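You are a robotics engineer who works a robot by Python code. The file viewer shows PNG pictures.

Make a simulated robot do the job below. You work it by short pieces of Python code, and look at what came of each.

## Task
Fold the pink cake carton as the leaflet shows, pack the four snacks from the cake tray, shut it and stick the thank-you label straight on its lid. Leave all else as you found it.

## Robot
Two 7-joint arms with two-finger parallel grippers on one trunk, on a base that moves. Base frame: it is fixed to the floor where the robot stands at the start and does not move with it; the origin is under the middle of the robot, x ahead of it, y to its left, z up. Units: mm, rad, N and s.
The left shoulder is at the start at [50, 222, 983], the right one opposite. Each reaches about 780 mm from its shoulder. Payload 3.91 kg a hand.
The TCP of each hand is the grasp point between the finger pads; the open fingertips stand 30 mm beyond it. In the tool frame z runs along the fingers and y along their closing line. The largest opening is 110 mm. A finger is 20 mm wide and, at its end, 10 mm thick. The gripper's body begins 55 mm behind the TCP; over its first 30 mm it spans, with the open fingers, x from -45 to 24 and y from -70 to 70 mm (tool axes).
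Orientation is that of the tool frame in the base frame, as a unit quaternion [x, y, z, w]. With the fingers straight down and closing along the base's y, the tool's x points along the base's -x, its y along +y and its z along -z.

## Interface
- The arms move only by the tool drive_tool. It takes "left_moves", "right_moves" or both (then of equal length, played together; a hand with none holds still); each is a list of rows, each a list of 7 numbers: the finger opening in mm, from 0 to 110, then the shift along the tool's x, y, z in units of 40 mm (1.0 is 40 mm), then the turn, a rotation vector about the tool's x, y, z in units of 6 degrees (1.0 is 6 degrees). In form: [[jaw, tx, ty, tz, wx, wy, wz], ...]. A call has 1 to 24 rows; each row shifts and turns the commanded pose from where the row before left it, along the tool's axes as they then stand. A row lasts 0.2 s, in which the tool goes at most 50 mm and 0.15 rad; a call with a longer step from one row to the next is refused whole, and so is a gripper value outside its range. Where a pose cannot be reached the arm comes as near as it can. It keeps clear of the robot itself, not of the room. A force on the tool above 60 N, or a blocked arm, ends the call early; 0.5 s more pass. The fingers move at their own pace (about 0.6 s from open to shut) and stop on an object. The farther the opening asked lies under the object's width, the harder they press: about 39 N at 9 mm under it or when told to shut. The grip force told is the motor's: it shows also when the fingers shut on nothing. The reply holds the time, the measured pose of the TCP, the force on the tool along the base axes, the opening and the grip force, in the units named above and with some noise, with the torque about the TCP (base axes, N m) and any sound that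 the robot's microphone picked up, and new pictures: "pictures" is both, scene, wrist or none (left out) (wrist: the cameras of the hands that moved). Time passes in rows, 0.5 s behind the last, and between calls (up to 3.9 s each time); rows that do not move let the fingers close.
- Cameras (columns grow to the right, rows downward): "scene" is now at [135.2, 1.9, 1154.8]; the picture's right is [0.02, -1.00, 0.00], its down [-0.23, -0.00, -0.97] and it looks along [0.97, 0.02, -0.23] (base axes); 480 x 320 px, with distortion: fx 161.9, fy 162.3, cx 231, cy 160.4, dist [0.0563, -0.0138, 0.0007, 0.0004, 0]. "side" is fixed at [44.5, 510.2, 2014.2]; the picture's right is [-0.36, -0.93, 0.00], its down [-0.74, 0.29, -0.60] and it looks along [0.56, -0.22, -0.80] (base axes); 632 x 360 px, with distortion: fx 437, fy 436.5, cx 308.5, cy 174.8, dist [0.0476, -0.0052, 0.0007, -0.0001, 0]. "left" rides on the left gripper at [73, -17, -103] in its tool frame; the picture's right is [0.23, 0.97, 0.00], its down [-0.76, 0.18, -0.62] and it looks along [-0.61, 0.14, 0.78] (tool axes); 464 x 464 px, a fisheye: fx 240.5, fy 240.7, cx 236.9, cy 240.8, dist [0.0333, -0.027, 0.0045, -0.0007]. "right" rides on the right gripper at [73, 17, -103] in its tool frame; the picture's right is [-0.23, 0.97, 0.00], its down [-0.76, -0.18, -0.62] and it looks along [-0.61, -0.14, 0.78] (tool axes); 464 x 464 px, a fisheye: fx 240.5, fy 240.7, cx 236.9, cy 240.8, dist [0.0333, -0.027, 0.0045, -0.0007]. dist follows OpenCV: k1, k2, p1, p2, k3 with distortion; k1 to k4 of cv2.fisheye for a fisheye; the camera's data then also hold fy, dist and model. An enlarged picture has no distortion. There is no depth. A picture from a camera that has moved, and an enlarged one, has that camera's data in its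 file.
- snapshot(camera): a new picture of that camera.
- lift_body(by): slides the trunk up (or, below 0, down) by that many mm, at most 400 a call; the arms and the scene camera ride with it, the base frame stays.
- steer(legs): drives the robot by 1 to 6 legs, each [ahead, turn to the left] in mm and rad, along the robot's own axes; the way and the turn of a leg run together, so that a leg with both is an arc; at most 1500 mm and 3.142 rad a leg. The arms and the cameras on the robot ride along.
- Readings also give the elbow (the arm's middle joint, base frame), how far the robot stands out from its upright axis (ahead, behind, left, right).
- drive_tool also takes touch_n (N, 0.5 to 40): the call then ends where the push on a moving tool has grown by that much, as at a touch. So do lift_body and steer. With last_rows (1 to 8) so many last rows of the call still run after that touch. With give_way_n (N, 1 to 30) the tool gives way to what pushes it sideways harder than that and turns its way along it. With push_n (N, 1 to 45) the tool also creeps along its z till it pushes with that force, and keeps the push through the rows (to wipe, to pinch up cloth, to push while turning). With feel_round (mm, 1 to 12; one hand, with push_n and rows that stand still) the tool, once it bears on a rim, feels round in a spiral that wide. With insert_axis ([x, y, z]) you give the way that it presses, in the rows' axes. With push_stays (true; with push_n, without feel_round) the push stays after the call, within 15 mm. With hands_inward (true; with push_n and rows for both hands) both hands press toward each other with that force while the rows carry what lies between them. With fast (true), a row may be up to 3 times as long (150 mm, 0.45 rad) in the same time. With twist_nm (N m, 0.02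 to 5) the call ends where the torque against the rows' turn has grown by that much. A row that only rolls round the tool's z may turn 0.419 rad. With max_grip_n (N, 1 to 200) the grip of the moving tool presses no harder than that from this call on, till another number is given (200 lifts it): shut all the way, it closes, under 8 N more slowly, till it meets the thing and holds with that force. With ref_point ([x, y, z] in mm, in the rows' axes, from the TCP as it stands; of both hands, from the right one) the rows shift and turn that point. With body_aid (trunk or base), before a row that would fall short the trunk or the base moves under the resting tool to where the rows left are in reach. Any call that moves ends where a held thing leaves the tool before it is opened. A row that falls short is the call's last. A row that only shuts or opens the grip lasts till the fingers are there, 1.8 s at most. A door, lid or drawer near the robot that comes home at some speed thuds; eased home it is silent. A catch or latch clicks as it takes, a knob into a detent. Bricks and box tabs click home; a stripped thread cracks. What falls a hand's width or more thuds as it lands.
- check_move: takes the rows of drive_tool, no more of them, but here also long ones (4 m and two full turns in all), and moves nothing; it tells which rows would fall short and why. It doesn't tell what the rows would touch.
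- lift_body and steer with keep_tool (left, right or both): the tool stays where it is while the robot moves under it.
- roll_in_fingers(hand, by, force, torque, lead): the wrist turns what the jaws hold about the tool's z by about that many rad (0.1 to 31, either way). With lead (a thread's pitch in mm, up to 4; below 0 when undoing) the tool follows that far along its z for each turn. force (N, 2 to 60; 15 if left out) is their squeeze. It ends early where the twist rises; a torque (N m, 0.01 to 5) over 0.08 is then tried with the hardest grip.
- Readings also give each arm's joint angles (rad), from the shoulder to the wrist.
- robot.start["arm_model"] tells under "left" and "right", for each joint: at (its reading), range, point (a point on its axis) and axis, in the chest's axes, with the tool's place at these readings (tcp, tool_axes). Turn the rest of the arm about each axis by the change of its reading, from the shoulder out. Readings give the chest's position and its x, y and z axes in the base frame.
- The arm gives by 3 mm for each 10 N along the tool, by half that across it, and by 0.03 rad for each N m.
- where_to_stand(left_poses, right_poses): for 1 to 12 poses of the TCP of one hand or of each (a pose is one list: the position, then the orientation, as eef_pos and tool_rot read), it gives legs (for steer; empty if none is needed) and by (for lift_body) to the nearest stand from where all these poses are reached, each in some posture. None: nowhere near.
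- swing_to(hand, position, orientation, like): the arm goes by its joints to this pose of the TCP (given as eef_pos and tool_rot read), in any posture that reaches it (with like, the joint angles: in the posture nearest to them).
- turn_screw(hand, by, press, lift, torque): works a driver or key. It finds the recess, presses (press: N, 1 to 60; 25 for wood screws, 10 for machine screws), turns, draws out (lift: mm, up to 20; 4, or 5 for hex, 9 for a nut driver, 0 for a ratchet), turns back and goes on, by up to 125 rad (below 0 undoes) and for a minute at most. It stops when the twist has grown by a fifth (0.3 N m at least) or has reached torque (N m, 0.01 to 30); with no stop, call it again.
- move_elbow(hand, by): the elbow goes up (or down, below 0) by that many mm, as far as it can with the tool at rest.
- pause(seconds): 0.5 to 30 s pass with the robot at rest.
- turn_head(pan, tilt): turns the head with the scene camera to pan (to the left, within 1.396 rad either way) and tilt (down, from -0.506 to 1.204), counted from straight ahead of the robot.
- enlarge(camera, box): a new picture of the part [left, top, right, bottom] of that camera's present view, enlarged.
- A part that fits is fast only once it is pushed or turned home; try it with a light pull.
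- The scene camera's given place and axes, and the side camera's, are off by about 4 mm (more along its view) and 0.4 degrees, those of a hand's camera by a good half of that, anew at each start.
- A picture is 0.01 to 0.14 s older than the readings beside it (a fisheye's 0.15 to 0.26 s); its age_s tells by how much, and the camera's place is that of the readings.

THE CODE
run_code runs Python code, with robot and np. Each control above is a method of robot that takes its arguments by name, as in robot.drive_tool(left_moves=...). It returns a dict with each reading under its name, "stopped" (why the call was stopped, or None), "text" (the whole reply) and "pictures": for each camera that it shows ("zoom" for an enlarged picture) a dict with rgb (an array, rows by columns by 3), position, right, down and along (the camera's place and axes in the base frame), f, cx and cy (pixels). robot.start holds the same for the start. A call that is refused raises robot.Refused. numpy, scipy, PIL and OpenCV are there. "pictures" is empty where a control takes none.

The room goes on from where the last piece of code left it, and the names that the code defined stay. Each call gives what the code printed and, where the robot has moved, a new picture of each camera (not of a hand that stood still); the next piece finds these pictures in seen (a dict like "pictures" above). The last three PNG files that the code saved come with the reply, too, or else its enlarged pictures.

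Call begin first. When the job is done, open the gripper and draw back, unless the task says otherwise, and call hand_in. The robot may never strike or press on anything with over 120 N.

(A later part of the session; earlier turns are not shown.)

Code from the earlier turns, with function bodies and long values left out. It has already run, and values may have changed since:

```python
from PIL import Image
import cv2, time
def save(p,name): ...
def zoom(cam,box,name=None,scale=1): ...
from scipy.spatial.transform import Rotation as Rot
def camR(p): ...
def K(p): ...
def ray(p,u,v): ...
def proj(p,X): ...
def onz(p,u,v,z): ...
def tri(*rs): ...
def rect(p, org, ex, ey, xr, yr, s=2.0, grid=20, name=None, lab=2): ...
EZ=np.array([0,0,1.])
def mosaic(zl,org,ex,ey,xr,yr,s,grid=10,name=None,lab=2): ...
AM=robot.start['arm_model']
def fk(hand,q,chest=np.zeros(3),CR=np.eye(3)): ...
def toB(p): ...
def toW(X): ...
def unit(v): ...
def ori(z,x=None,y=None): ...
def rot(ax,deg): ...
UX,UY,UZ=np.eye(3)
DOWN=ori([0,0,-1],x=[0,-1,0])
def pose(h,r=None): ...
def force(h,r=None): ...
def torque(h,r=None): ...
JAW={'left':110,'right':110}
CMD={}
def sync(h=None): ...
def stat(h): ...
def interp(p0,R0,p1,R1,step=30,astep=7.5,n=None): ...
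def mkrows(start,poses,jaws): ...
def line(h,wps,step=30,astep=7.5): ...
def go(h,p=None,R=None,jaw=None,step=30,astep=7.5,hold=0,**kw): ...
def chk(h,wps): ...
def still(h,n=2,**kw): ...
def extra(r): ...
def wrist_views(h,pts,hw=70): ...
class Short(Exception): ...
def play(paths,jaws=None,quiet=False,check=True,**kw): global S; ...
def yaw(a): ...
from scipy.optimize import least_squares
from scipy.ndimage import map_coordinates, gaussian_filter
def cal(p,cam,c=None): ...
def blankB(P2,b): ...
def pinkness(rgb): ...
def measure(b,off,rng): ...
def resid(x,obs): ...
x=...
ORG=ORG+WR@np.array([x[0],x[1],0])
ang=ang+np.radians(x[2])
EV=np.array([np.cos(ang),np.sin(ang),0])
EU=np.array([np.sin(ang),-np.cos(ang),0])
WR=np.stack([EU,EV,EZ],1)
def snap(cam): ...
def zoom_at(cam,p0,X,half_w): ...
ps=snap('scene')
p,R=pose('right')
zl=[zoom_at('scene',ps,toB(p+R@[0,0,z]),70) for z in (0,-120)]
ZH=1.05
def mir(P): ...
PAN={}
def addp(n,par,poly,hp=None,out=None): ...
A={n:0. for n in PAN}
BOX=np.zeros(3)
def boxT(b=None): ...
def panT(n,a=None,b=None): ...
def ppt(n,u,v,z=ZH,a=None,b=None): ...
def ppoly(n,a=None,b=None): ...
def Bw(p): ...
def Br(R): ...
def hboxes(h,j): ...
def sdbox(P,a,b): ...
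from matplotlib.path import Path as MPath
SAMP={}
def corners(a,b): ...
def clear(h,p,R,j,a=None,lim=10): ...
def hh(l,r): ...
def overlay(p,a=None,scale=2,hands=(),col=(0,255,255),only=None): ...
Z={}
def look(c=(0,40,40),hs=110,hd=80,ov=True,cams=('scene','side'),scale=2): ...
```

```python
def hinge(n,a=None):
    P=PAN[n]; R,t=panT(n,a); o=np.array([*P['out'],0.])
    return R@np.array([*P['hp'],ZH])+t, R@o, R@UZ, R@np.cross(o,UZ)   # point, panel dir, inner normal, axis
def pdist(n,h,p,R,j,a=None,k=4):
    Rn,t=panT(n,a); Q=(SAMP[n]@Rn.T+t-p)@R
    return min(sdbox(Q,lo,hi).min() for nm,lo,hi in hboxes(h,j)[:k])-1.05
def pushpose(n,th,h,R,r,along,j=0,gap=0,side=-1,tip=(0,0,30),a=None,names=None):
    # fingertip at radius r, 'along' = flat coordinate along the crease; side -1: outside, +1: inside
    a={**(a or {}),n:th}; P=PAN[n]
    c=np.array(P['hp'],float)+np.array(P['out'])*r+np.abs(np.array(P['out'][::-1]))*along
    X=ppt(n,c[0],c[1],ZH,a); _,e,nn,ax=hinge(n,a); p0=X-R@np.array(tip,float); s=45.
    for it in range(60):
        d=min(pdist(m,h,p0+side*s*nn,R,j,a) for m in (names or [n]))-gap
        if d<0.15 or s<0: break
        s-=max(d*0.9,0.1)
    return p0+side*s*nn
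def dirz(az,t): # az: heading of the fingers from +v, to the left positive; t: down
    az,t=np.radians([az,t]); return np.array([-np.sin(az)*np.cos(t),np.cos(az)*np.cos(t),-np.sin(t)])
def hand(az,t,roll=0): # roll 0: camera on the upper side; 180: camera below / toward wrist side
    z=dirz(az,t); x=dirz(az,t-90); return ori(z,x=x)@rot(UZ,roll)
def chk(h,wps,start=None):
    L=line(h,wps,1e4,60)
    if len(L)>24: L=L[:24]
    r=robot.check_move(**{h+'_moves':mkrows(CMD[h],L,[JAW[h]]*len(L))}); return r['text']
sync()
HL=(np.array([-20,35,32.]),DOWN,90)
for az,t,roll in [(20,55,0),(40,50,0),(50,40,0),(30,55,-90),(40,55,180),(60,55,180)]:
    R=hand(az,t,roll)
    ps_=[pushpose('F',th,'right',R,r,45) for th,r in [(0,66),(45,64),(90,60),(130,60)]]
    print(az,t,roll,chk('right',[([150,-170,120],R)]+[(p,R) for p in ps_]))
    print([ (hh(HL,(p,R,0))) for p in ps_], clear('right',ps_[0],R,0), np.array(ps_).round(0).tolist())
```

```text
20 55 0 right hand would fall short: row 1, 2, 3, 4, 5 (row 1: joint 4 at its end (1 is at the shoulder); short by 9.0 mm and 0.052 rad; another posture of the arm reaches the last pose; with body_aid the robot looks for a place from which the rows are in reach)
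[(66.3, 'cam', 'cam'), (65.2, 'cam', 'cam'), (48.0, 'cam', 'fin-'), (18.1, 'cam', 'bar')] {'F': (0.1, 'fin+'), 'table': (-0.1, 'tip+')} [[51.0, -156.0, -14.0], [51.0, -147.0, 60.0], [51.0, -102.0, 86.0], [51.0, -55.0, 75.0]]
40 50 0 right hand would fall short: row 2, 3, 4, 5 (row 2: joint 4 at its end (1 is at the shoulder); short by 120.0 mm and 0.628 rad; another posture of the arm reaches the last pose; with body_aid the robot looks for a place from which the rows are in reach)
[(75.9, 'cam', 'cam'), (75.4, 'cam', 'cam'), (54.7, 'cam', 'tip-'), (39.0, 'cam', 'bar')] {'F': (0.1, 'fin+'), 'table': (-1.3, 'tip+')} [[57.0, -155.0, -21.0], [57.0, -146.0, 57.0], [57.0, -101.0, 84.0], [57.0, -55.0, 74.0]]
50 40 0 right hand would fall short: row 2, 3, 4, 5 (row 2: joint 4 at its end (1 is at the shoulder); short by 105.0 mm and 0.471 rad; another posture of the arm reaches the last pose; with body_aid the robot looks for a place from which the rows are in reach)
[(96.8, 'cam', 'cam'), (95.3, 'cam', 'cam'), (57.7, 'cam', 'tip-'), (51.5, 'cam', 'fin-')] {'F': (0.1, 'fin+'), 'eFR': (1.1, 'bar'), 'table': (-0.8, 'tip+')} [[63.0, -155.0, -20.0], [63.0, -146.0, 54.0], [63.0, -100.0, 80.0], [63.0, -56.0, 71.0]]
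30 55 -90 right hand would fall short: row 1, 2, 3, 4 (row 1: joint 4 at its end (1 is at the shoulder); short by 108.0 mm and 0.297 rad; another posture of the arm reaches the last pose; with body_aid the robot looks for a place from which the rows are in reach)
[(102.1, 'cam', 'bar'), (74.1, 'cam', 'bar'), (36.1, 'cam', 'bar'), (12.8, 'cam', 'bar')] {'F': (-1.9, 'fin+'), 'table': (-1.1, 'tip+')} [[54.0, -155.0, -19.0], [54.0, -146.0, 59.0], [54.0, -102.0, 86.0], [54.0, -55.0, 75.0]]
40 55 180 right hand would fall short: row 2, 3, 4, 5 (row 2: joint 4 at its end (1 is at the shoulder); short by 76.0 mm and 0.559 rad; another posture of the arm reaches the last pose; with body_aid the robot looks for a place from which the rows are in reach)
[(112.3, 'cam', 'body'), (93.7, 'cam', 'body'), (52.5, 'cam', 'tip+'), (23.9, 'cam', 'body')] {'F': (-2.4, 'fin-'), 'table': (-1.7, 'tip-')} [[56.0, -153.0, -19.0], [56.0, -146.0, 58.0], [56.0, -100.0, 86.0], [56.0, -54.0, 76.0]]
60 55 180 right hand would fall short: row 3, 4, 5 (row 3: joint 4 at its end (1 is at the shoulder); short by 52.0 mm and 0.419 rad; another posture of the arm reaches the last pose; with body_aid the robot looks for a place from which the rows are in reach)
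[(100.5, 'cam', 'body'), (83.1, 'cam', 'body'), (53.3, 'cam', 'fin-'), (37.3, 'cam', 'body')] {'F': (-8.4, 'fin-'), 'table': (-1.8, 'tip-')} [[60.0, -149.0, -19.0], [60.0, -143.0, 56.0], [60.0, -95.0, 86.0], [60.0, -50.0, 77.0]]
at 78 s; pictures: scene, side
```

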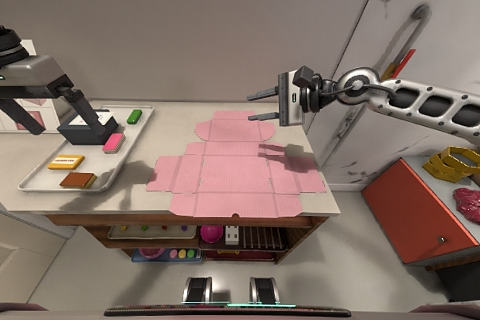

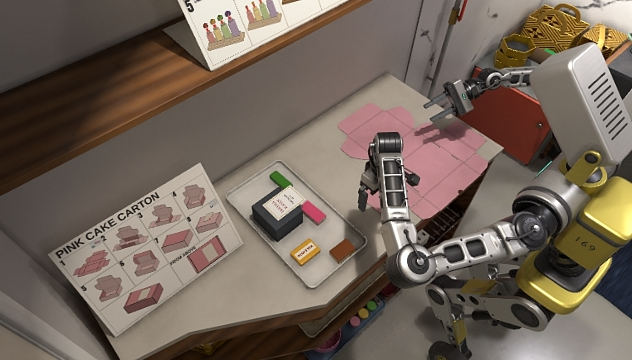

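```python
go('right',[230,-60,170],hand(30,65,0),jaw=0)
S=robot.lift_body(by=70); sync(); print(S['trunk travel left (down, up)'],toW(S['chest position']))
def chest(): return np.array(S['chest position'],float),np.array(S['chest axes'],float).T
def ik(h,p,R,q0=None,it=60):
    q=np.array(S[h+'_joint angles'] if q0 is None else q0,float); c,CR=chest(); lo,hi=np.array(AM[h]['range']).T
    Pb,Rb=toB(p),WR@R
    for _ in range(it):
        t,TR,pts,axs=fk(h,q,c,CR)
        e=np.r_[(Pb-t)/200,Rot.from_matrix(Rb@TR.T).as_rotvec()]
        if np.linalg.norm(e)<2e-3: break
        Jm=np.r_[np.cross(axs,t-pts).T/200,axs.T]
        free=np.ones(7)
        for _ in range(3):
            Jf=Jm*free; dq=Jf.T@np.linalg.solve(Jf@Jf.T+1e-3*np.eye(6),e)
            bad=((q>=hi-1e-3)&(dq>0))|((q<=lo+1e-3)&(dq<0))
            if not bad.any(): break
            free[bad]=0
        q=np.clip(q+dq*min(1,0.3/(abs(dq).max()+1e-9)),lo,hi)
    return q,np.linalg.norm(e),toW(pts[3]),toW(pts[5])
HL=(np.array([-25,40,32.]),yaw(-60),80)
for az,t,roll in [(0,60,0),(15,60,0),(30,60,0),(0,68,0)]:
    R=hand(az,t,roll)
    ps_=[pushpose('F',th,'right',R,r,50) for th,r in [(0,76),(45,66),(90,60),(130,60)]]
    print(az,t,roll,chk('right',[([120,-170,100],R)]+[(p,R) for p in ps_]))
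    print([ (hh(HL,(p,R,0))) for p in ps_], clear('right',ps_[0],R,0), np.array(ps_).round(0).tolist())
```

```text
R p=[232.6 -59.8 169.8] z=[-0.21  0.37 -0.91] x=[-0.45  0.78  0.43] F=[-0.9 -0.4  0.9] T=[ 0.   -0.02 -0.03] open=0.2 g=30.6 q=[ 1.71  1.39 -1.52  2.36 -1.61  1.29  0.47]
[-405.0, 77.0] [ -13.46 -428.31  360.9 ]
0 60 0 right hand would fall short: row 1, 2, 3, 4 (row 1: joint 4 at its end (1 is at the shoulder); short by 163.0 mm and 0.401 rad; another posture of the arm reaches the last pose; with body_aid the robot looks for a place from which the rows are in reach)
[(120.2, 'body', 'cam'), (117.0, 'body', 'cam'), (77.0, 'fin-', 'tip-'), (39.9, 'fin-', 'tip-')] {'F': (0.1, 'tip+')} [[50.0, -165.0, 9.0], [50.0, -145.0, 64.0], [50.0, -99.0, 87.0], [50.0, -54.0, 76.0]]
15 60 0 right hand would fall short: row 1, 2, 3, 4 (row 1: joint 4 at its end (1 is at the shoulder); short by 159.0 mm and 0.209 rad; another posture of the arm reaches the last pose; with body_aid the robot looks for a place from which the rows are in reach)
[(117.9, 'body', 'cam'), (115.4, 'body', 'cam'), (80.6, 'fin-', 'tip-'), (41.5, 'fin-', 'tip-')] {'F': (0.1, 'tip+')} [[54.0, -164.0, 4.0], [54.0, -146.0, 63.0], [54.0, -100.0, 87.0], [54.0, -55.0, 77.0]]
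30 60 0 right hand would fall short: row 1, 2, 3, 4 (row 1: joint 4 at its end (1 is at the shoulder); short by 155.0 mm and 0.07 rad; another posture of the arm reaches the last pose; with body_aid the robot looks for a place from which the rows are in reach)
[(117.4, 'body', 'cam'), (115.5, 'body', 'cam'), (83.8, 'fin-', 'tip+'), (43.5, 'wrist', 'cam')] {'F': (0.1, 'fin+'), 'table': (8.5, 'tip+')} [[58.0, -163.0, -6.0], [58.0, -146.0, 61.0], [58.0, -100.0, 87.0], [58.0, -53.0, 77.0]]
0 68 0 right hand would fall short: row 1, 2, 3 (row 1: joint 4 at its end (1 is at the shoulder); short by 155.0 mm and 0.384 rad; another posture of the arm reaches the last pose; with body_aid the robot looks for a place from which the rows are in reach)
[(102.1, 'body', 'cam'), (99.0, 'body', 'cam'), (65.7, 'wrist', 'cam'), (30.7, 'wrist', 'cam')] {'F': (0.1, 'tip+')} [[50.0, -161.0, 4.0], [50.0, -143.0, 65.0], [50.0, -95.0, 89.0], [50.0, -51.0, 78.0]]
at 83 s; pictures: scene, right, left, side
```

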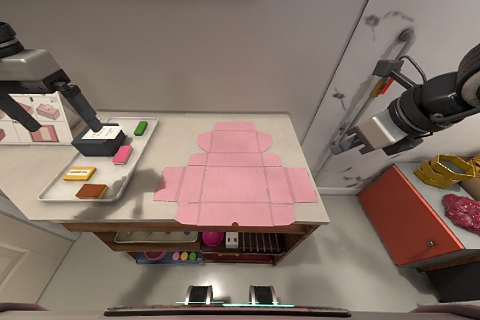

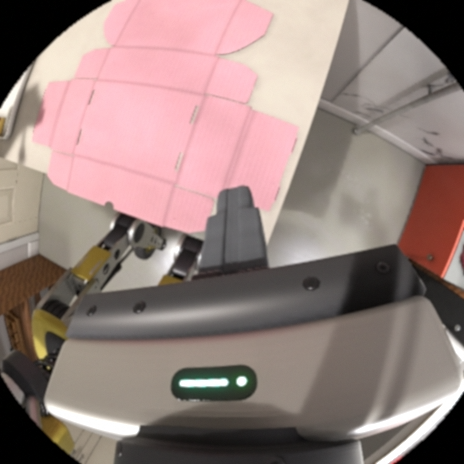

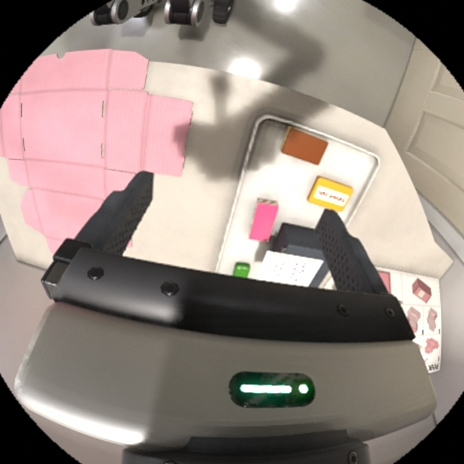

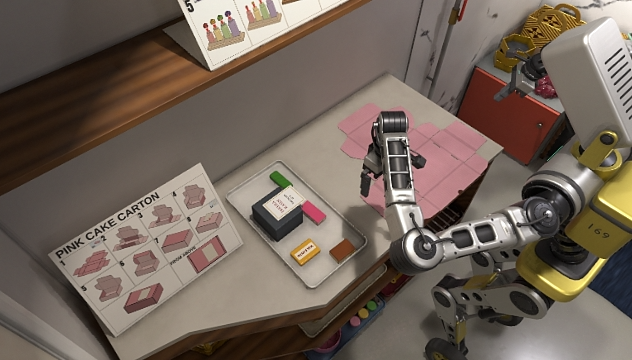

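```python
for az,t,roll in [(0,62,0),(15,62,0),(25,65,0)]:
    R=hand(az,t,roll)
    ps_=[pushpose('F',th,'right',R,r,40) for th,r in [(0,74),(45,66),(90,60),(130,60)]]
    w=[([60,-60,130],R),([40,-160,60],R)]+[(p,R) for p in ps_]
    print(az,t,roll,chk('right',w))
    q=None
    for p,R in w:
        q,e,el,wr=ik('right',p,R,q); print('   ',q,round(e,3),el.round(0),wr.round(0))
print(chk('left',[([-25,40,120],yaw(-60)),([-25,40,32],yaw(-60))]))
```

```text
0 62 0 every row is in reach
    [ 1.51  0.54 -1.77  2.29 -2.24  1.54  1.81] 0.001 [ 343. -112.  342.] [  60. -149.  298.]
    [ 1.29  0.32 -1.99  2.4  -2.52  1.72  2.17] 0.0 [ 284. -103.  274.] [  40. -249.  228.]
    [ 1.2   0.31 -2.11  2.27 -2.68  1.63  2.18] 0.001 [ 282. -112.  247.] [  40. -251.  172.]
    [ 1.33  0.35 -1.97  2.38 -2.49  1.68  2.13] 0.001 [ 291. -102.  284.] [  40. -234.  232.]
    [ 1.42  0.41 -1.88  2.3  -2.38  1.58  1.98] 0.0 [ 310. -101.  313.] [  40. -187.  255.]
    [ 1.43  0.44 -1.88  2.16 -2.37  1.46  1.86] 0.0 [ 317. -103.  316.] [  40. -142.  244.]
15 62 0 every row is in reach
    [ 1.52  0.63 -1.78  2.32 -2.26  1.38  1.53] 0.001 [ 367. -126.  344.] [  83. -146.  298.]
    [ 1.29  0.43 -2.    2.45 -2.63  1.59  1.88] 0.0 [ 315. -113.  275.] [  63. -246.  228.]
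    [ 1.18  0.43 -2.12  2.31 -2.81  1.49  1.9 ] 0.001 [ 316. -125.  245.] [  67. -248.  167.]
    [ 1.32  0.46 -1.99  2.43 -2.6   1.54  1.85] 0.001 [ 324. -113.  285.] [  67. -232.  231.]
    [ 1.43  0.52 -1.9   2.36 -2.44  1.43  1.71] 0.0 [ 340. -114.  316.] [  67. -185.  255.]
    [ 1.44  0.54 -1.89  2.21 -2.4   1.31  1.59] 0.0 [ 344. -115.  320.] [  67. -140.  245.]
25 65 0 every row is in reach
    [ 1.55  0.68 -1.78  2.3  -2.16  1.27  1.3 ] 0.0 [ 379. -133.  351.] [  94. -133.  302.]
    [ 1.31  0.5  -1.98  2.45 -2.57  1.46  1.67] 0.0 [ 334. -118.  284.] [  74. -233.  232.]
    [ 1.17  0.5  -2.11  2.28 -2.79  1.33  1.67] 0.0 [ 336. -133.  247.] [  79. -232.  159.]
    [ 1.35  0.54 -1.98  2.43 -2.54  1.4   1.63] 0.0 [ 344. -120.  295.] [  79. -218.  234.]
    [ 1.46  0.58 -1.9   2.35 -2.36  1.3   1.49] 0.0 [ 356. -121.  326.] [  79. -171.  260.]
    [ 1.47  0.59 -1.89  2.19 -2.3   1.19  1.36] 0.0 [ 357. -121.  329.] [  79. -125.  251.]
every row is in reach
at 83 s; pictures: scene, side
```

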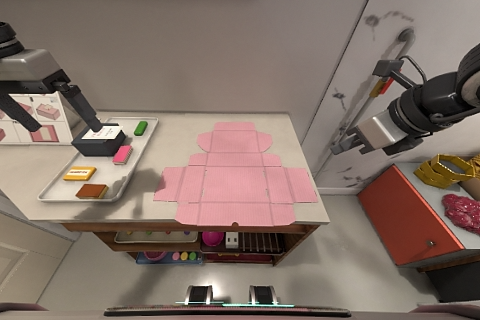

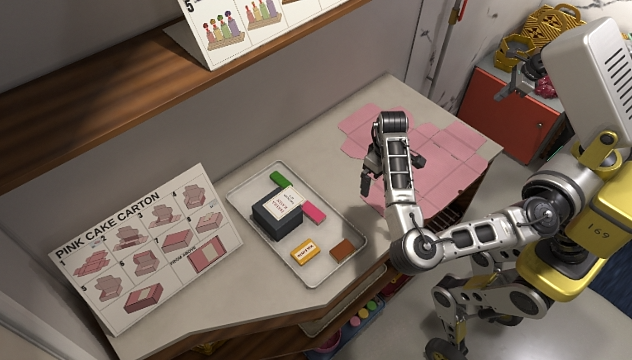

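```python
def settle(h,p=None,R=None,tol=0.6,n=3,**kw):
    # free air: correct the small static error
    p=CMD[h][0] if p is None else np.asarray(p,float); R=CMD[h][1] if R is None else R
    for i in range(n):
        sync(h)
        if np.linalg.norm(CMD[h][0]-p)<tol and i>0: break
        go(h,p,R,quiet=True,**kw)
    sync(h); stat(h)
def hold(h,u,v,R,jaw,N=12,z0=60):
    tipc=np.array([u,v,2.1]); C=np.concatenate([corners(a,b) for n,a,b in hboxes(h,jaw)[:2]])@R.T
    p=tipc-R@[0,0,30]; p[2]=2.1-C[:,2].min()
    go(h,p-R[:,2]*z0,R,jaw=jaw,quiet=True); go(h,p-R[:,2]*5,quiet=True); settle(h,p-R[:,2]*2.5,R,n=1)
    play({h:[CMD[h]]*8},push_n=N,push_stays=True)
go('left',[-100,30,150],yaw(-90),jaw=50)
hold('left',-30,28,yaw(-90),50)
RF=hand(10,62,0)
pF0=pushpose('F',0,'right',RF,74,40,gap=2); print(pF0,clear('right',pF0,RF,0))
play({'right':line('right',[([90,-80,130],RF),([42,-165,60],RF),([42,-172,pF0[2]+2],RF)])})
settle('right',pF0,RF)
stat('left')
look((0,-60,20),70,60,ov=False)
```

```text
L p=[-99.3  29.5 149.9] z=[-0.01  0.   -1.  ] x=[-1.    0.    0.01] F=[-0.4 -0.1  0.3] T=[-0.03  0.02 -0.01] open=50.1 g=0.1 q=[ 1.59  0.46 -1.67  1.62  1.58 -1.49 -0.42]
L p=[-32.5  28.4  36.1] z=[ 0. -0. -1.] x=[-1.    0.01 -0.  ] F=[ 0.   0.1 -0.4] T=[ 0.    0.03 -0.02] open=50.1 g=0.0 q=[ 1.39  0.22 -1.78  1.38  1.44 -1.29 -0.38]
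  >> lFm [-2.12 -1.77 10.67] | left_still pressing with: 12 | rFm [ 0.17 -0.04  0.01]
L p=[-31.6  28.8  32.7] z=[-0.  0. -1.] x=[-1.    0.01  0.  ] F=[-3.3 -1.6 13.1] T=[-0.1   0.09 -0.03] open=50.1 g=0.0 q=[ 1.38  0.22 -1.78  1.37  1.43 -1.29 -0.39]
[  42.45 -161.87   -5.21] {'F': (2.1, 'fin+'), 'table': (8.6, 'tip+')}
  >> left_still pressing with: 12
R p=[  41.8 -171.9   -4.2] z=[-0.08  0.47 -0.88] x=[-0.15  0.87  0.47] F=[ 1.2 -0.2  1.3] T=[-0.01  0.01  0.03] open=0.2 g=30.1 q=[ 1.1   0.4  -2.09  2.29 -2.82  1.58  1.96]
  >> left_still pressing with: 12
  >> left_still pressing with: 12
  >> left_still pressing with: 12
R p=[  42.6 -163.    -4.1] z=[-0.08  0.46 -0.88] x=[-0.16  0.87  0.47] F=[0.2 0.  0.3] T=[-0.   -0.01  0.01] open=0.2 g=30.0 q=[ 1.12  0.41 -2.08  2.28 -2.81  1.54  1.93]
L p=[-31.1  28.5  32.7] z=[-0.  0. -1.] x=[-1.    0.01  0.  ] F=[-1.6 -3.4 11.6] T=[-0.05  0.07  0.03] open=49.2 g=0.0 q=[ 1.38  0.22 -1.78  1.38  1.44 -1.29 -0.39]
at 96 s; pictures: scene, right, left, side, a.png, b.png
```

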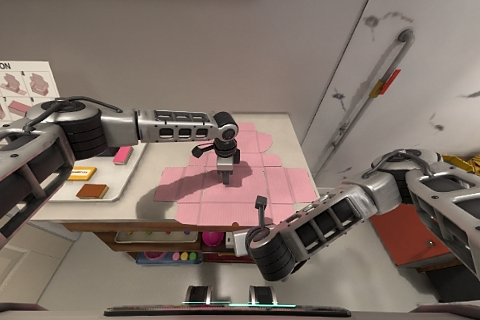

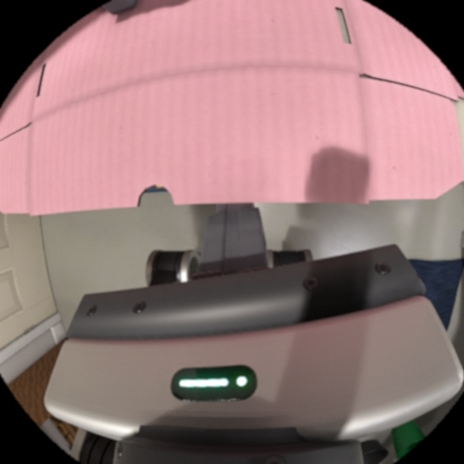

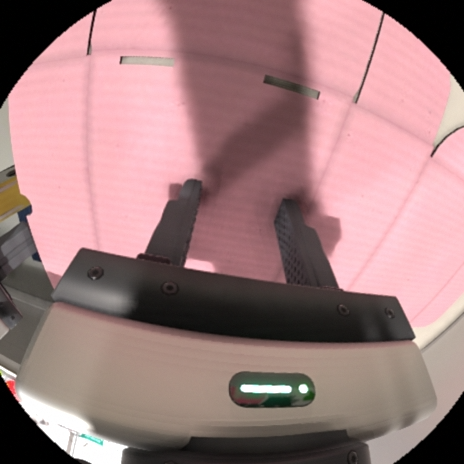

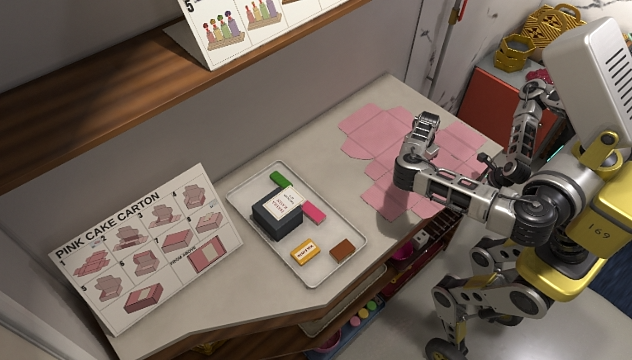

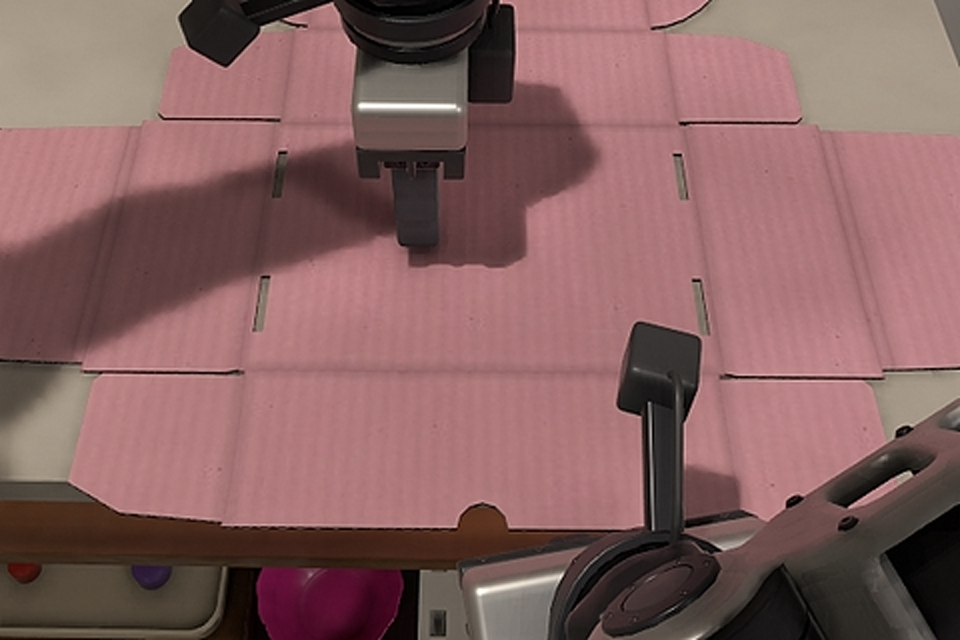

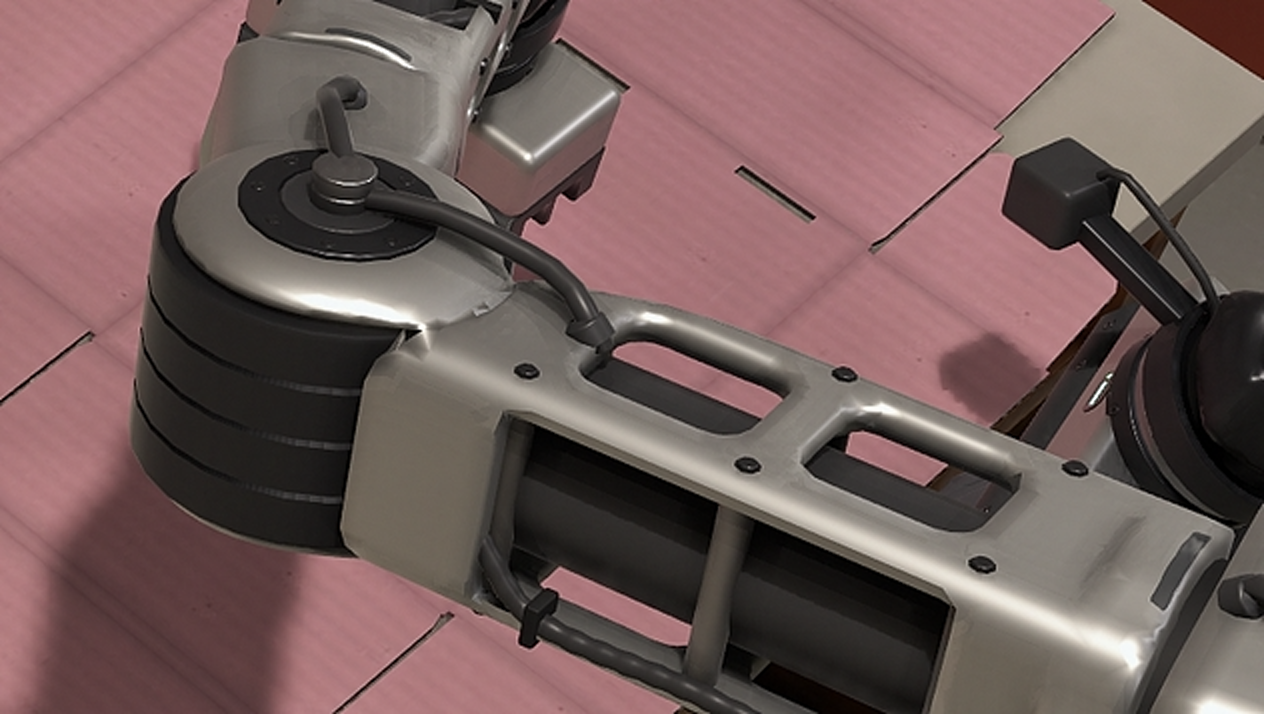

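```python
def edgeF(th): return ppt('F',40,-147.8,ZH,{'F':th})
p00=pushpose('F',0,'right',RF,74,40,gap=0)
def pF(th):
    if th<=50: return p00+edgeF(th)-edgeF(0)
    return pushpose('F',th,'right',RF,52,40)
print([pF(t).round(0).tolist() for t in (40,50,55,60,70)])
for seg in ([0,5,10],[15,20,25,30],[35,40,45,50,55,60],[65,70,75,80,85,90]):
    L=[(pF(t),RF) for t in seg]; play({'right':L+[L[-1]]*5})
A['F']=90
look((0,-40,30),70,60)
```

```text
[[42.0, -145.0, 48.0], [42.0, -136.0, 57.0], [42.0, -130.0, 61.0], [42.0, -125.0, 66.0], [42.0, -117.0, 72.0]]
  >> lFm [-2.1  -1.39 12.31] | left_still pressing with: 12 | rFm [ 1.03 -2.27 -1.4 ]
R p=[  42.7 -160.8   12.7] z=[-0.08  0.46 -0.88] x=[-0.15  0.87  0.47] F=[ 1.5 -2.5 -1.4] T=[-0.05 -0.   -0.08] open=0.2 g=31.0 q=[ 1.16  0.42 -2.06  2.32 -2.77  1.56  1.94]
  >> lFm [-1.78  1.04 11.72] | left_still pressing with: 12 | rFm [ 2.5  -5.23 -2.22]
R p=[  43.6 -152.9   36.4] z=[-0.08  0.46 -0.89] x=[-0.15  0.87  0.47] F=[ 3.1 -4.5 -2.5] T=[-0.04 -0.03  0.  ] open=0.2 g=30.1 q=[ 1.2   0.43 -2.    2.36 -2.68  1.59  1.91]
  >> lFm [-1.39  2.3  12.1 ] | left_still pressing with: 12 | rFm [ 0.12 -3.11 -1.75]
R p=[  41.5 -125.1   63.7] z=[-0.08  0.46 -0.88] x=[-0.15  0.87  0.47] F=[ 1.1 -4.5 -1.1] T=[-0.05 -0.   -0.01] open=0.2 g=30.3 q=[ 1.29  0.47 -1.92  2.36 -2.56  1.55  1.84]
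  >> lFm [-0.32  3.15 11.88] | left_still pressing with: 12 | rFm [ 0.44 -3.65 -2.28]
R p=[ 42.8 -98.9  77.6] z=[-0.08  0.46 -0.89] x=[-0.15  0.87  0.46] F=[ 0.6 -3.8 -1.6] T=[-0.15  0.01 -0.01] open=0.2 g=30.7 q=[ 1.34  0.5  -1.86  2.31 -2.47  1.5   1.76]
at 104 s; pictures: scene, right, side, a.png, b.png
```

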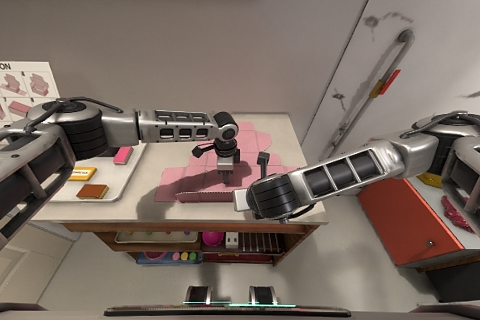

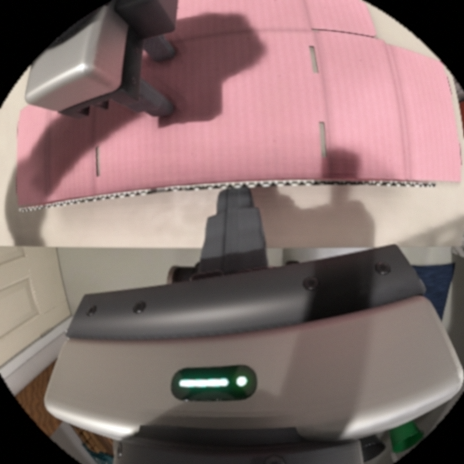

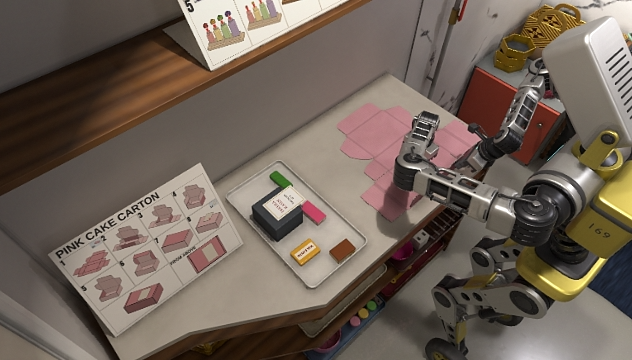

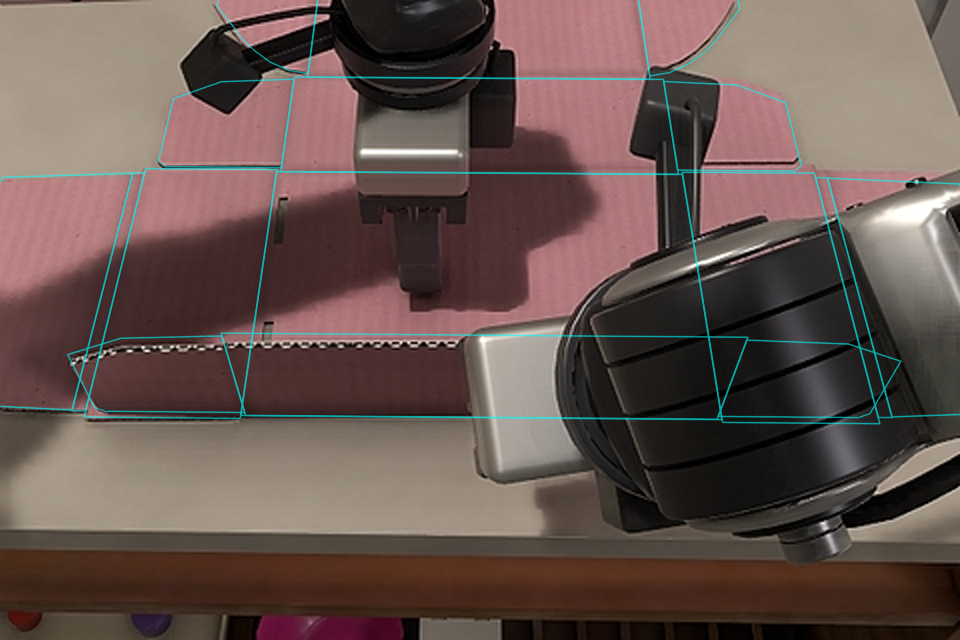

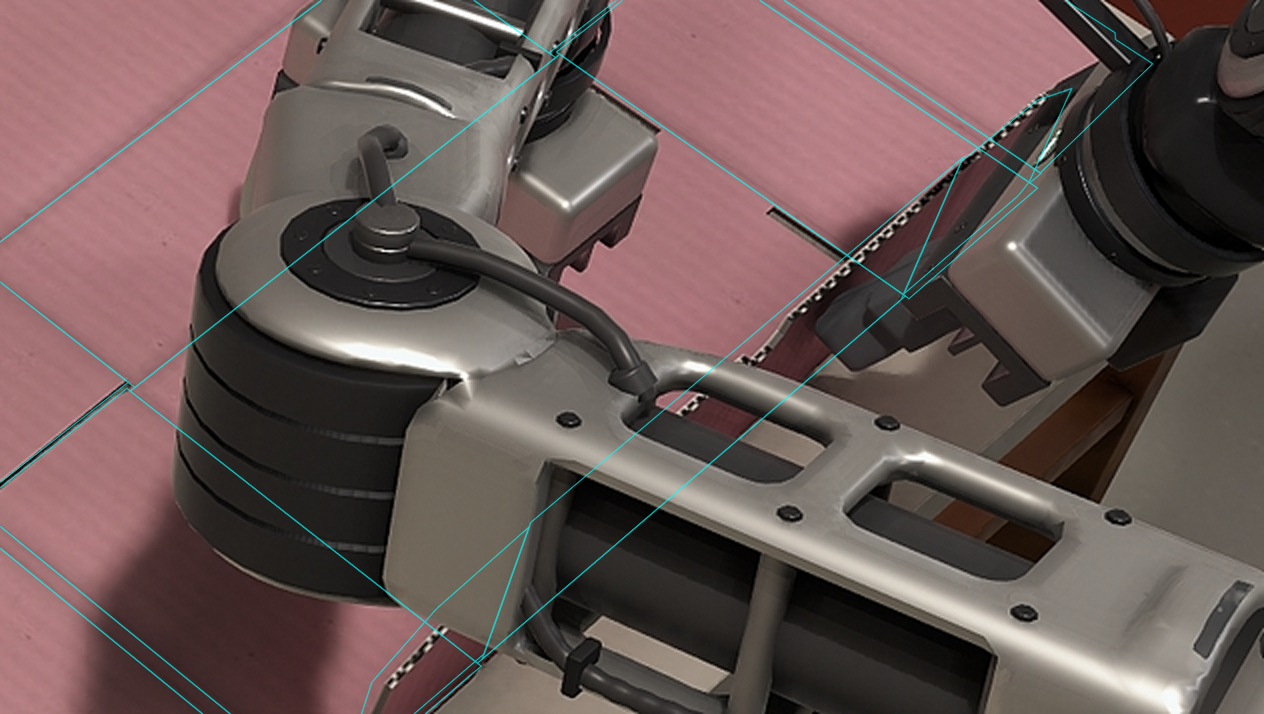

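```python
def kids(n): return [n]+[k for m,P in PAN.items() if P['par']==n for k in kids(m)]
def edgemap(p):
    f=cv2.GaussianBlur(p['rgb'].astype(np.float32),(0,0),1.2)
    return [cv2.Sobel(f,cv2.CV_32F,1,0)/8,cv2.Sobel(f,cv2.CV_32F,0,1)/8]
def escore(pics,names,a=None,b=None):
    tot=0;cnt=0
    Ps=[];Ds=[]
    for n in names:
        P=ppoly(n,a,b); poly=PAN[n]['poly']
        for i in range(len(P)):
            x,y=P[i],P[(i+1)%len(P)]; m=max(1,int(np.linalg.norm(y-x)/3))
            Ps.append(x+(y-x)*((np.arange(m)+0.5)/m)[:,None]); Ds.append(np.tile(unit(y-x),(m,1)))
    Ps=ORG+np.concatenate(Ps)@WR.T; Ds=np.concatenate(Ds)@WR.T
    for p in pics:
        if 'em' not in p: p['em']=edgemap(p)
        uv=proj(p,Ps); t=proj(p,Ps+Ds)-uv; t/=np.linalg.norm(t,axis=1,keepdims=True)+1e-9
        m=uv.astype(np.float32)[None]
        gx,gy=[cv2.remap(e,m[...,0],m[...,1],cv2.INTER_LINEAR)[0] for e in p['em']]
        gn=np.linalg.norm(gx*t[:,1:]-gy*t[:,:1],axis=1); gt=np.linalg.norm(gx*t[:,:1]+gy*t[:,1:],axis=1)
        tot+=np.tanh(np.maximum(gn-gt,0)/10).sum(); cnt+=len(gn)
    return tot/cnt
def fitang(n,lo,hi,names=None,cams=('scene','side'),step=1.0):
    ths=np.arange(lo,hi+0.1,step); pics=[Z[c] for c in cams]
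    sc=np.array([escore(pics,names or kids(n),{n:t}) for t in ths]); s2=gaussian_filter(sc,1.0)
    A[n]=float(ths[np.argmax(s2)]); print(n,A[n],'score',round(s2.max(),3),'median',round(np.median(s2),3)); return A[n]
def show(cams=('scene','side'),scale=2,**kw):
    for cam,fn in zip(cams,('a.png','b.png','c.png')): Image.fromarray(overlay(Z[cam],scale=scale,**kw)).save(fn)
fitang('F',70,100)
L=[(pF(t),RF) for t in (80,70,60,50,45)]; play({'right':L+[L[-1]]*5})
look((0,-40,30),70,60); fitang('F',40,100)
S=robot.pause(seconds=10); extra(S)
look((0,-40,30),70,60); fitang('F',40,100); show()
```

```text
F 87.0 score 0.282 median 0.18
  >> lFm [-0.19  3.04 12.15] | left_still pressing with: 12 | rFm [-0.03 -0.13  0.17]
R p=[  42.6 -140.6   52.9] z=[-0.08  0.46 -0.88] x=[-0.15  0.87  0.47] F=[-0.6 -0.6  0.2] T=[ 0.01 -0.01  0.  ] open=0.2 g=30.5 q=[ 1.25  0.45 -1.96  2.37 -2.62  1.58  1.89]
F 56.0 score 0.249 median 0.145
  >> lFm [-0.3   2.97 12.1 ] | left_still pressing with: 12 | rFm [-0.01  0.05 -0.04]
F 56.0 score 0.249 median 0.147
at 116 s; pictures: scene, right, side, a.png, b.png
```

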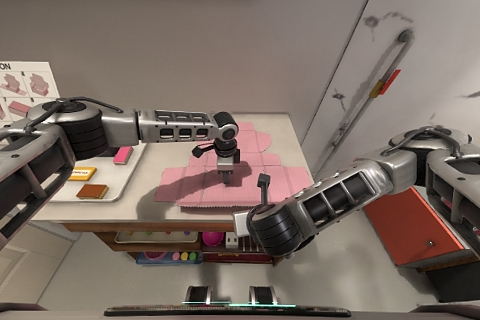

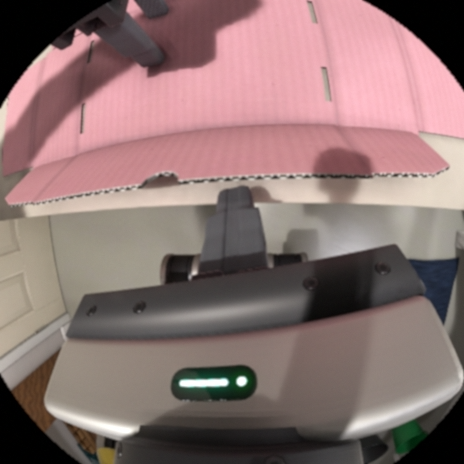

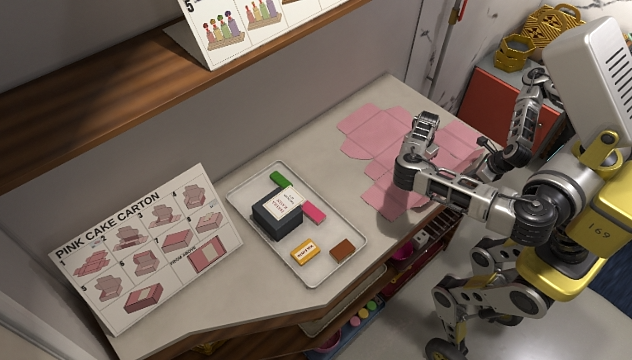

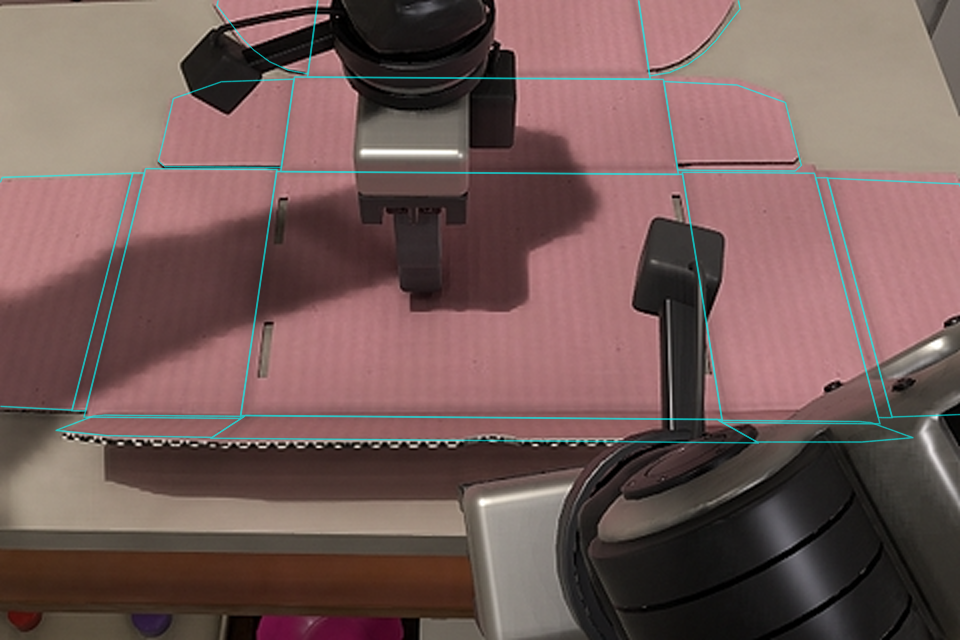

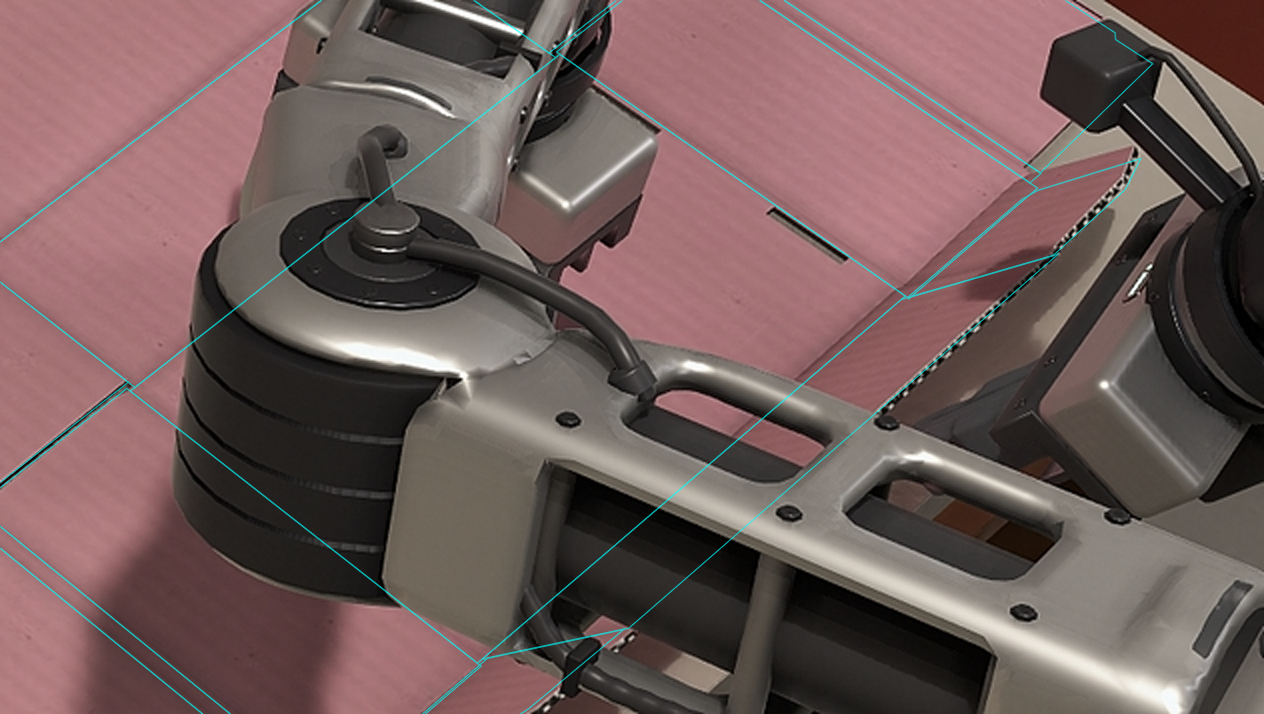

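```python
def fitbox(names,cams=('scene','side'),rng=(4,4,1.5),a=None):
    global BOX
    pics=[Z[c] for c in cams]; b=BOX.copy(); best=escore(pics,names,a,b)
    for sc in (1,0.5,0.25,0.12):
        for rep in range(2):
            for d in ([1,0,0],[0,1,0],[0,0,1]):
                c=[b+np.array(d)*np.array(rng)*sc*t for t in np.linspace(-1,1,9)]
                s=[escore(pics,names,a,x) for x in c]
                if max(s)>best: best=max(s); b=c[int(np.argmax(s))]
    BOX=b; print('BOX',BOX,round(best,3))
fitbox(['SL','SR','IL','IR','eBL','eBR','B','fL','fR'])
def pF(th): return pushpose('F',th,'right',RF,56,30)
L=[(pF(t),RF) for t in range(55,121,5)]; print(hh((*pose('left'),50),(*L[-1],0)))
play({'right':L+[L[-1]]*4})
look((0,-40,30),70,60); fitang('F',100,135)
L=[(pF(t),RF) for t in (110,100,90,80,72)]; play({'right':L+[L[-1]]*2})
look((0,-40,30),70,60); fitang('F',70,100); show()
```

```text
BOX [-1.38  3.87  0.8 ] 0.225
(19.0, 'wrist', 'cam')
  >> lFm [-0.12  3.37 11.58] | left_still pressing with: 12 | rFm [ 0.16 -4.76 -1.37]
R p=[ 32.5 -62.1  78.4] z=[-0.08  0.46 -0.89] x=[-0.15  0.87  0.46] F=[-0.4 -4.  -0.4] T=[-0.16  0.01  0.02] open=0.2 g=30.0 q=[ 1.36  0.48 -1.82  2.19 -2.41  1.43  1.68]
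F 118.0 score 0.199 median 0.133
  >> lFm [-0.19  2.87 11.93] | left_still pressing with: 12 | rFm [0.07 0.23 0.15]
R p=[  33.3 -110.6   76.8] z=[-0.08  0.46 -0.88] x=[-0.15  0.87  0.47] F=[0.3 0.2 1.2] T=[-0.02  0.02 -0.01] open=0.2 g=30.2 q=[ 1.32  0.45 -1.87  2.33 -2.49  1.55  1.81]
F 79.0 score 0.253 median 0.129
at 122 s; pictures: scene, right, side, a.png, b.png
```

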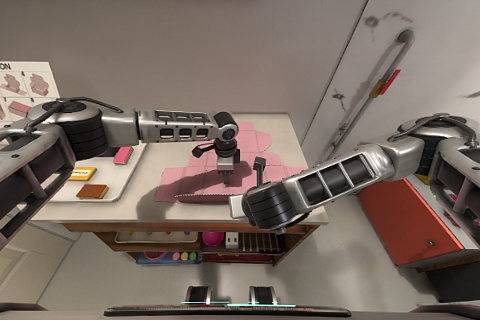

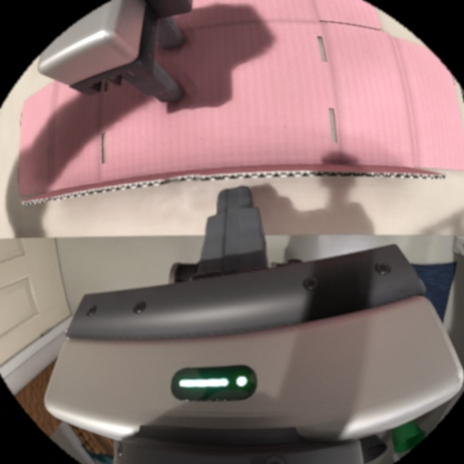

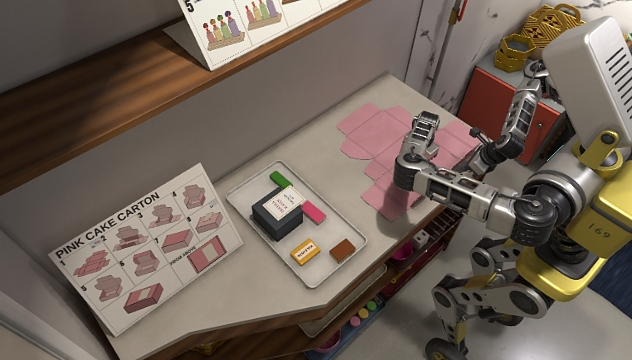

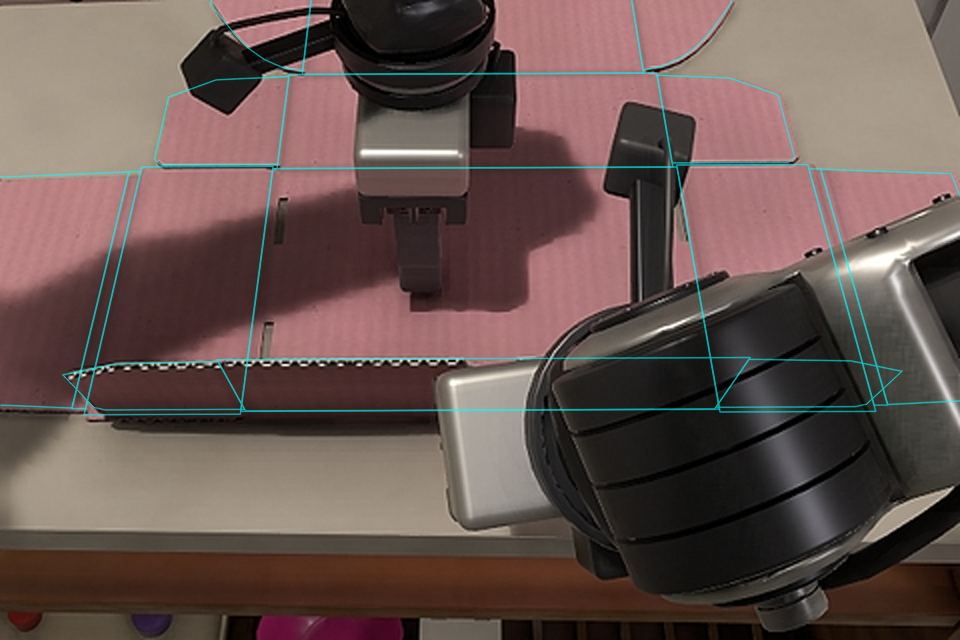

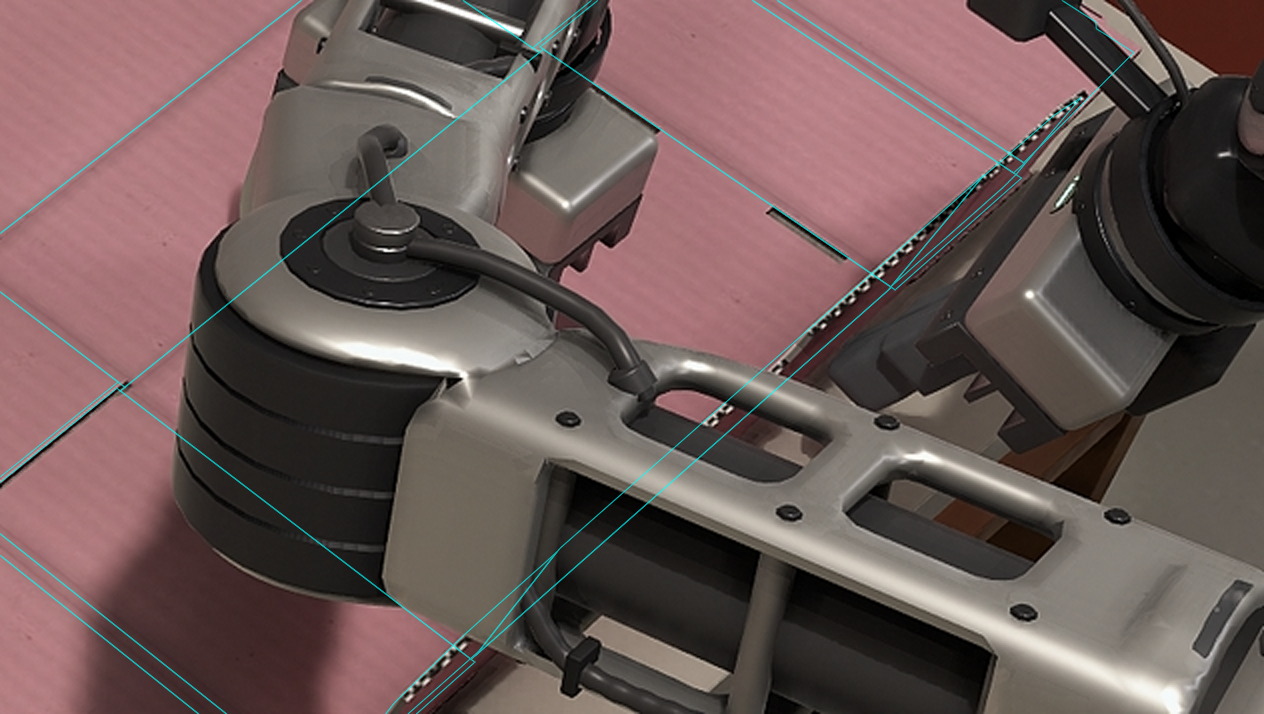

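```python
def slots(cams=('scene','side'),rng=12,upd=True,which=((1,1),(1,-1),(-1,1),(-1,-1))):
    global BOX
    s=4; src=[];dst=[];Rb,tb=boxT()
    for cam in cams:
        for su,sv in which:
            c=np.array([107*su,39.1*sv,2.1])
            im=rect(Z[cam],toB(Bw(c)),WR@Rb[:,0],WR@Rb[:,1],(-rng-6,rng+6),(-rng-20,rng+20),s,0).astype(np.float32)
            pk=(im[...,0]-im[...,1])/(im[...,0]+im[...,1]+40)
            xs,ys=np.meshgrid(np.arange(-6,6,1/s),np.arange(20,-20,-1/s))
            T=cv2.GaussianBlur(1-((abs(xs)<2.2)&(abs(ys)<15.4)).astype(np.float32),(0,0),2)
            m=cv2.matchTemplate(pk,T,cv2.TM_CCOEFF_NORMED); _,mx,_,loc=cv2.minMaxLoc(m)
            d=np.array([loc[0]/s-rng,rng-loc[1]/s])
            if mx>0.75: src.append(c[:2]); dst.append(Bw(c+[d[0],d[1],0])[:2])
    if len(set(map(tuple,src)))<2: print('slots: too few',len(src)); return
    src,dst=np.array(src),np.array(dst)
    f=lambda b:(src@boxT(b)[0][:2,:2].T+b[:2]-dst).ravel()
    sol=least_squares(f,BOX,loss='soft_l1'); print('slots',len(src),sol.x,'res',abs(sol.fun).max().round(1))
    if upd: BOX=sol.x
slots(); fitang('F',70,100)
def pF(th): return pushpose('F',th,'right',RF,56,38)
L=[(pF(t),RF) for t in list(range(75,130,6))+[132]]; print(hh((*pose('left'),50),(*L[-1],0)))
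play({'right':L+[L[-1]]*2})
look((0,-40,30),70,60); slots(); fitang('F',100,145)
L=[(pF(t),RF) for t in (120,110,100,90,80,75)]; play({'right':L+[L[-1]]*2})
look((0,-40,30),70,60); slots(); fitang('F',70,100); show()
```

```text
slots 2 [0.92 0.53 1.05] res 0.4
F 81.0 score 0.277 median 0.158
(27.8, 'wrist', 'cam')
  >> lFm [ 0.85  3.39 11.82] | left_still pressing with: 12 | rFm [ 0.37 -4.65  0.57]
R p=[ 41.6 -54.4  71.9] z=[-0.08  0.46 -0.89] x=[-0.15  0.87  0.46] F=[ 0.5 -4.7  0.2] T=[-0.06  0.   -0.05] open=0.2 g=30.3 q=[ 1.36  0.52 -1.84  2.17 -2.43  1.38  1.65]
slots: too few 1
F 133.0 score 0.286 median 0.178
  >> lFm [ 0.27  2.67 11.33] | left_still pressing with: 12 | rFm [ 0.25 -0.15 -0.12]
R p=[  43.3 -111.5   77.9] z=[-0.08  0.46 -0.88] x=[-0.15  0.87  0.47] F=[-0.  -0.3  1. ] T=[0.04 0.   0.  ] open=0.2 g=30.3 q=[ 1.34  0.48 -1.87  2.35 -2.49  1.54  1.81]
slots: too few 1
F 89.0 score 0.332 median 0.221
at 126 s; pictures: scene, right, side, a.png, b.png
```

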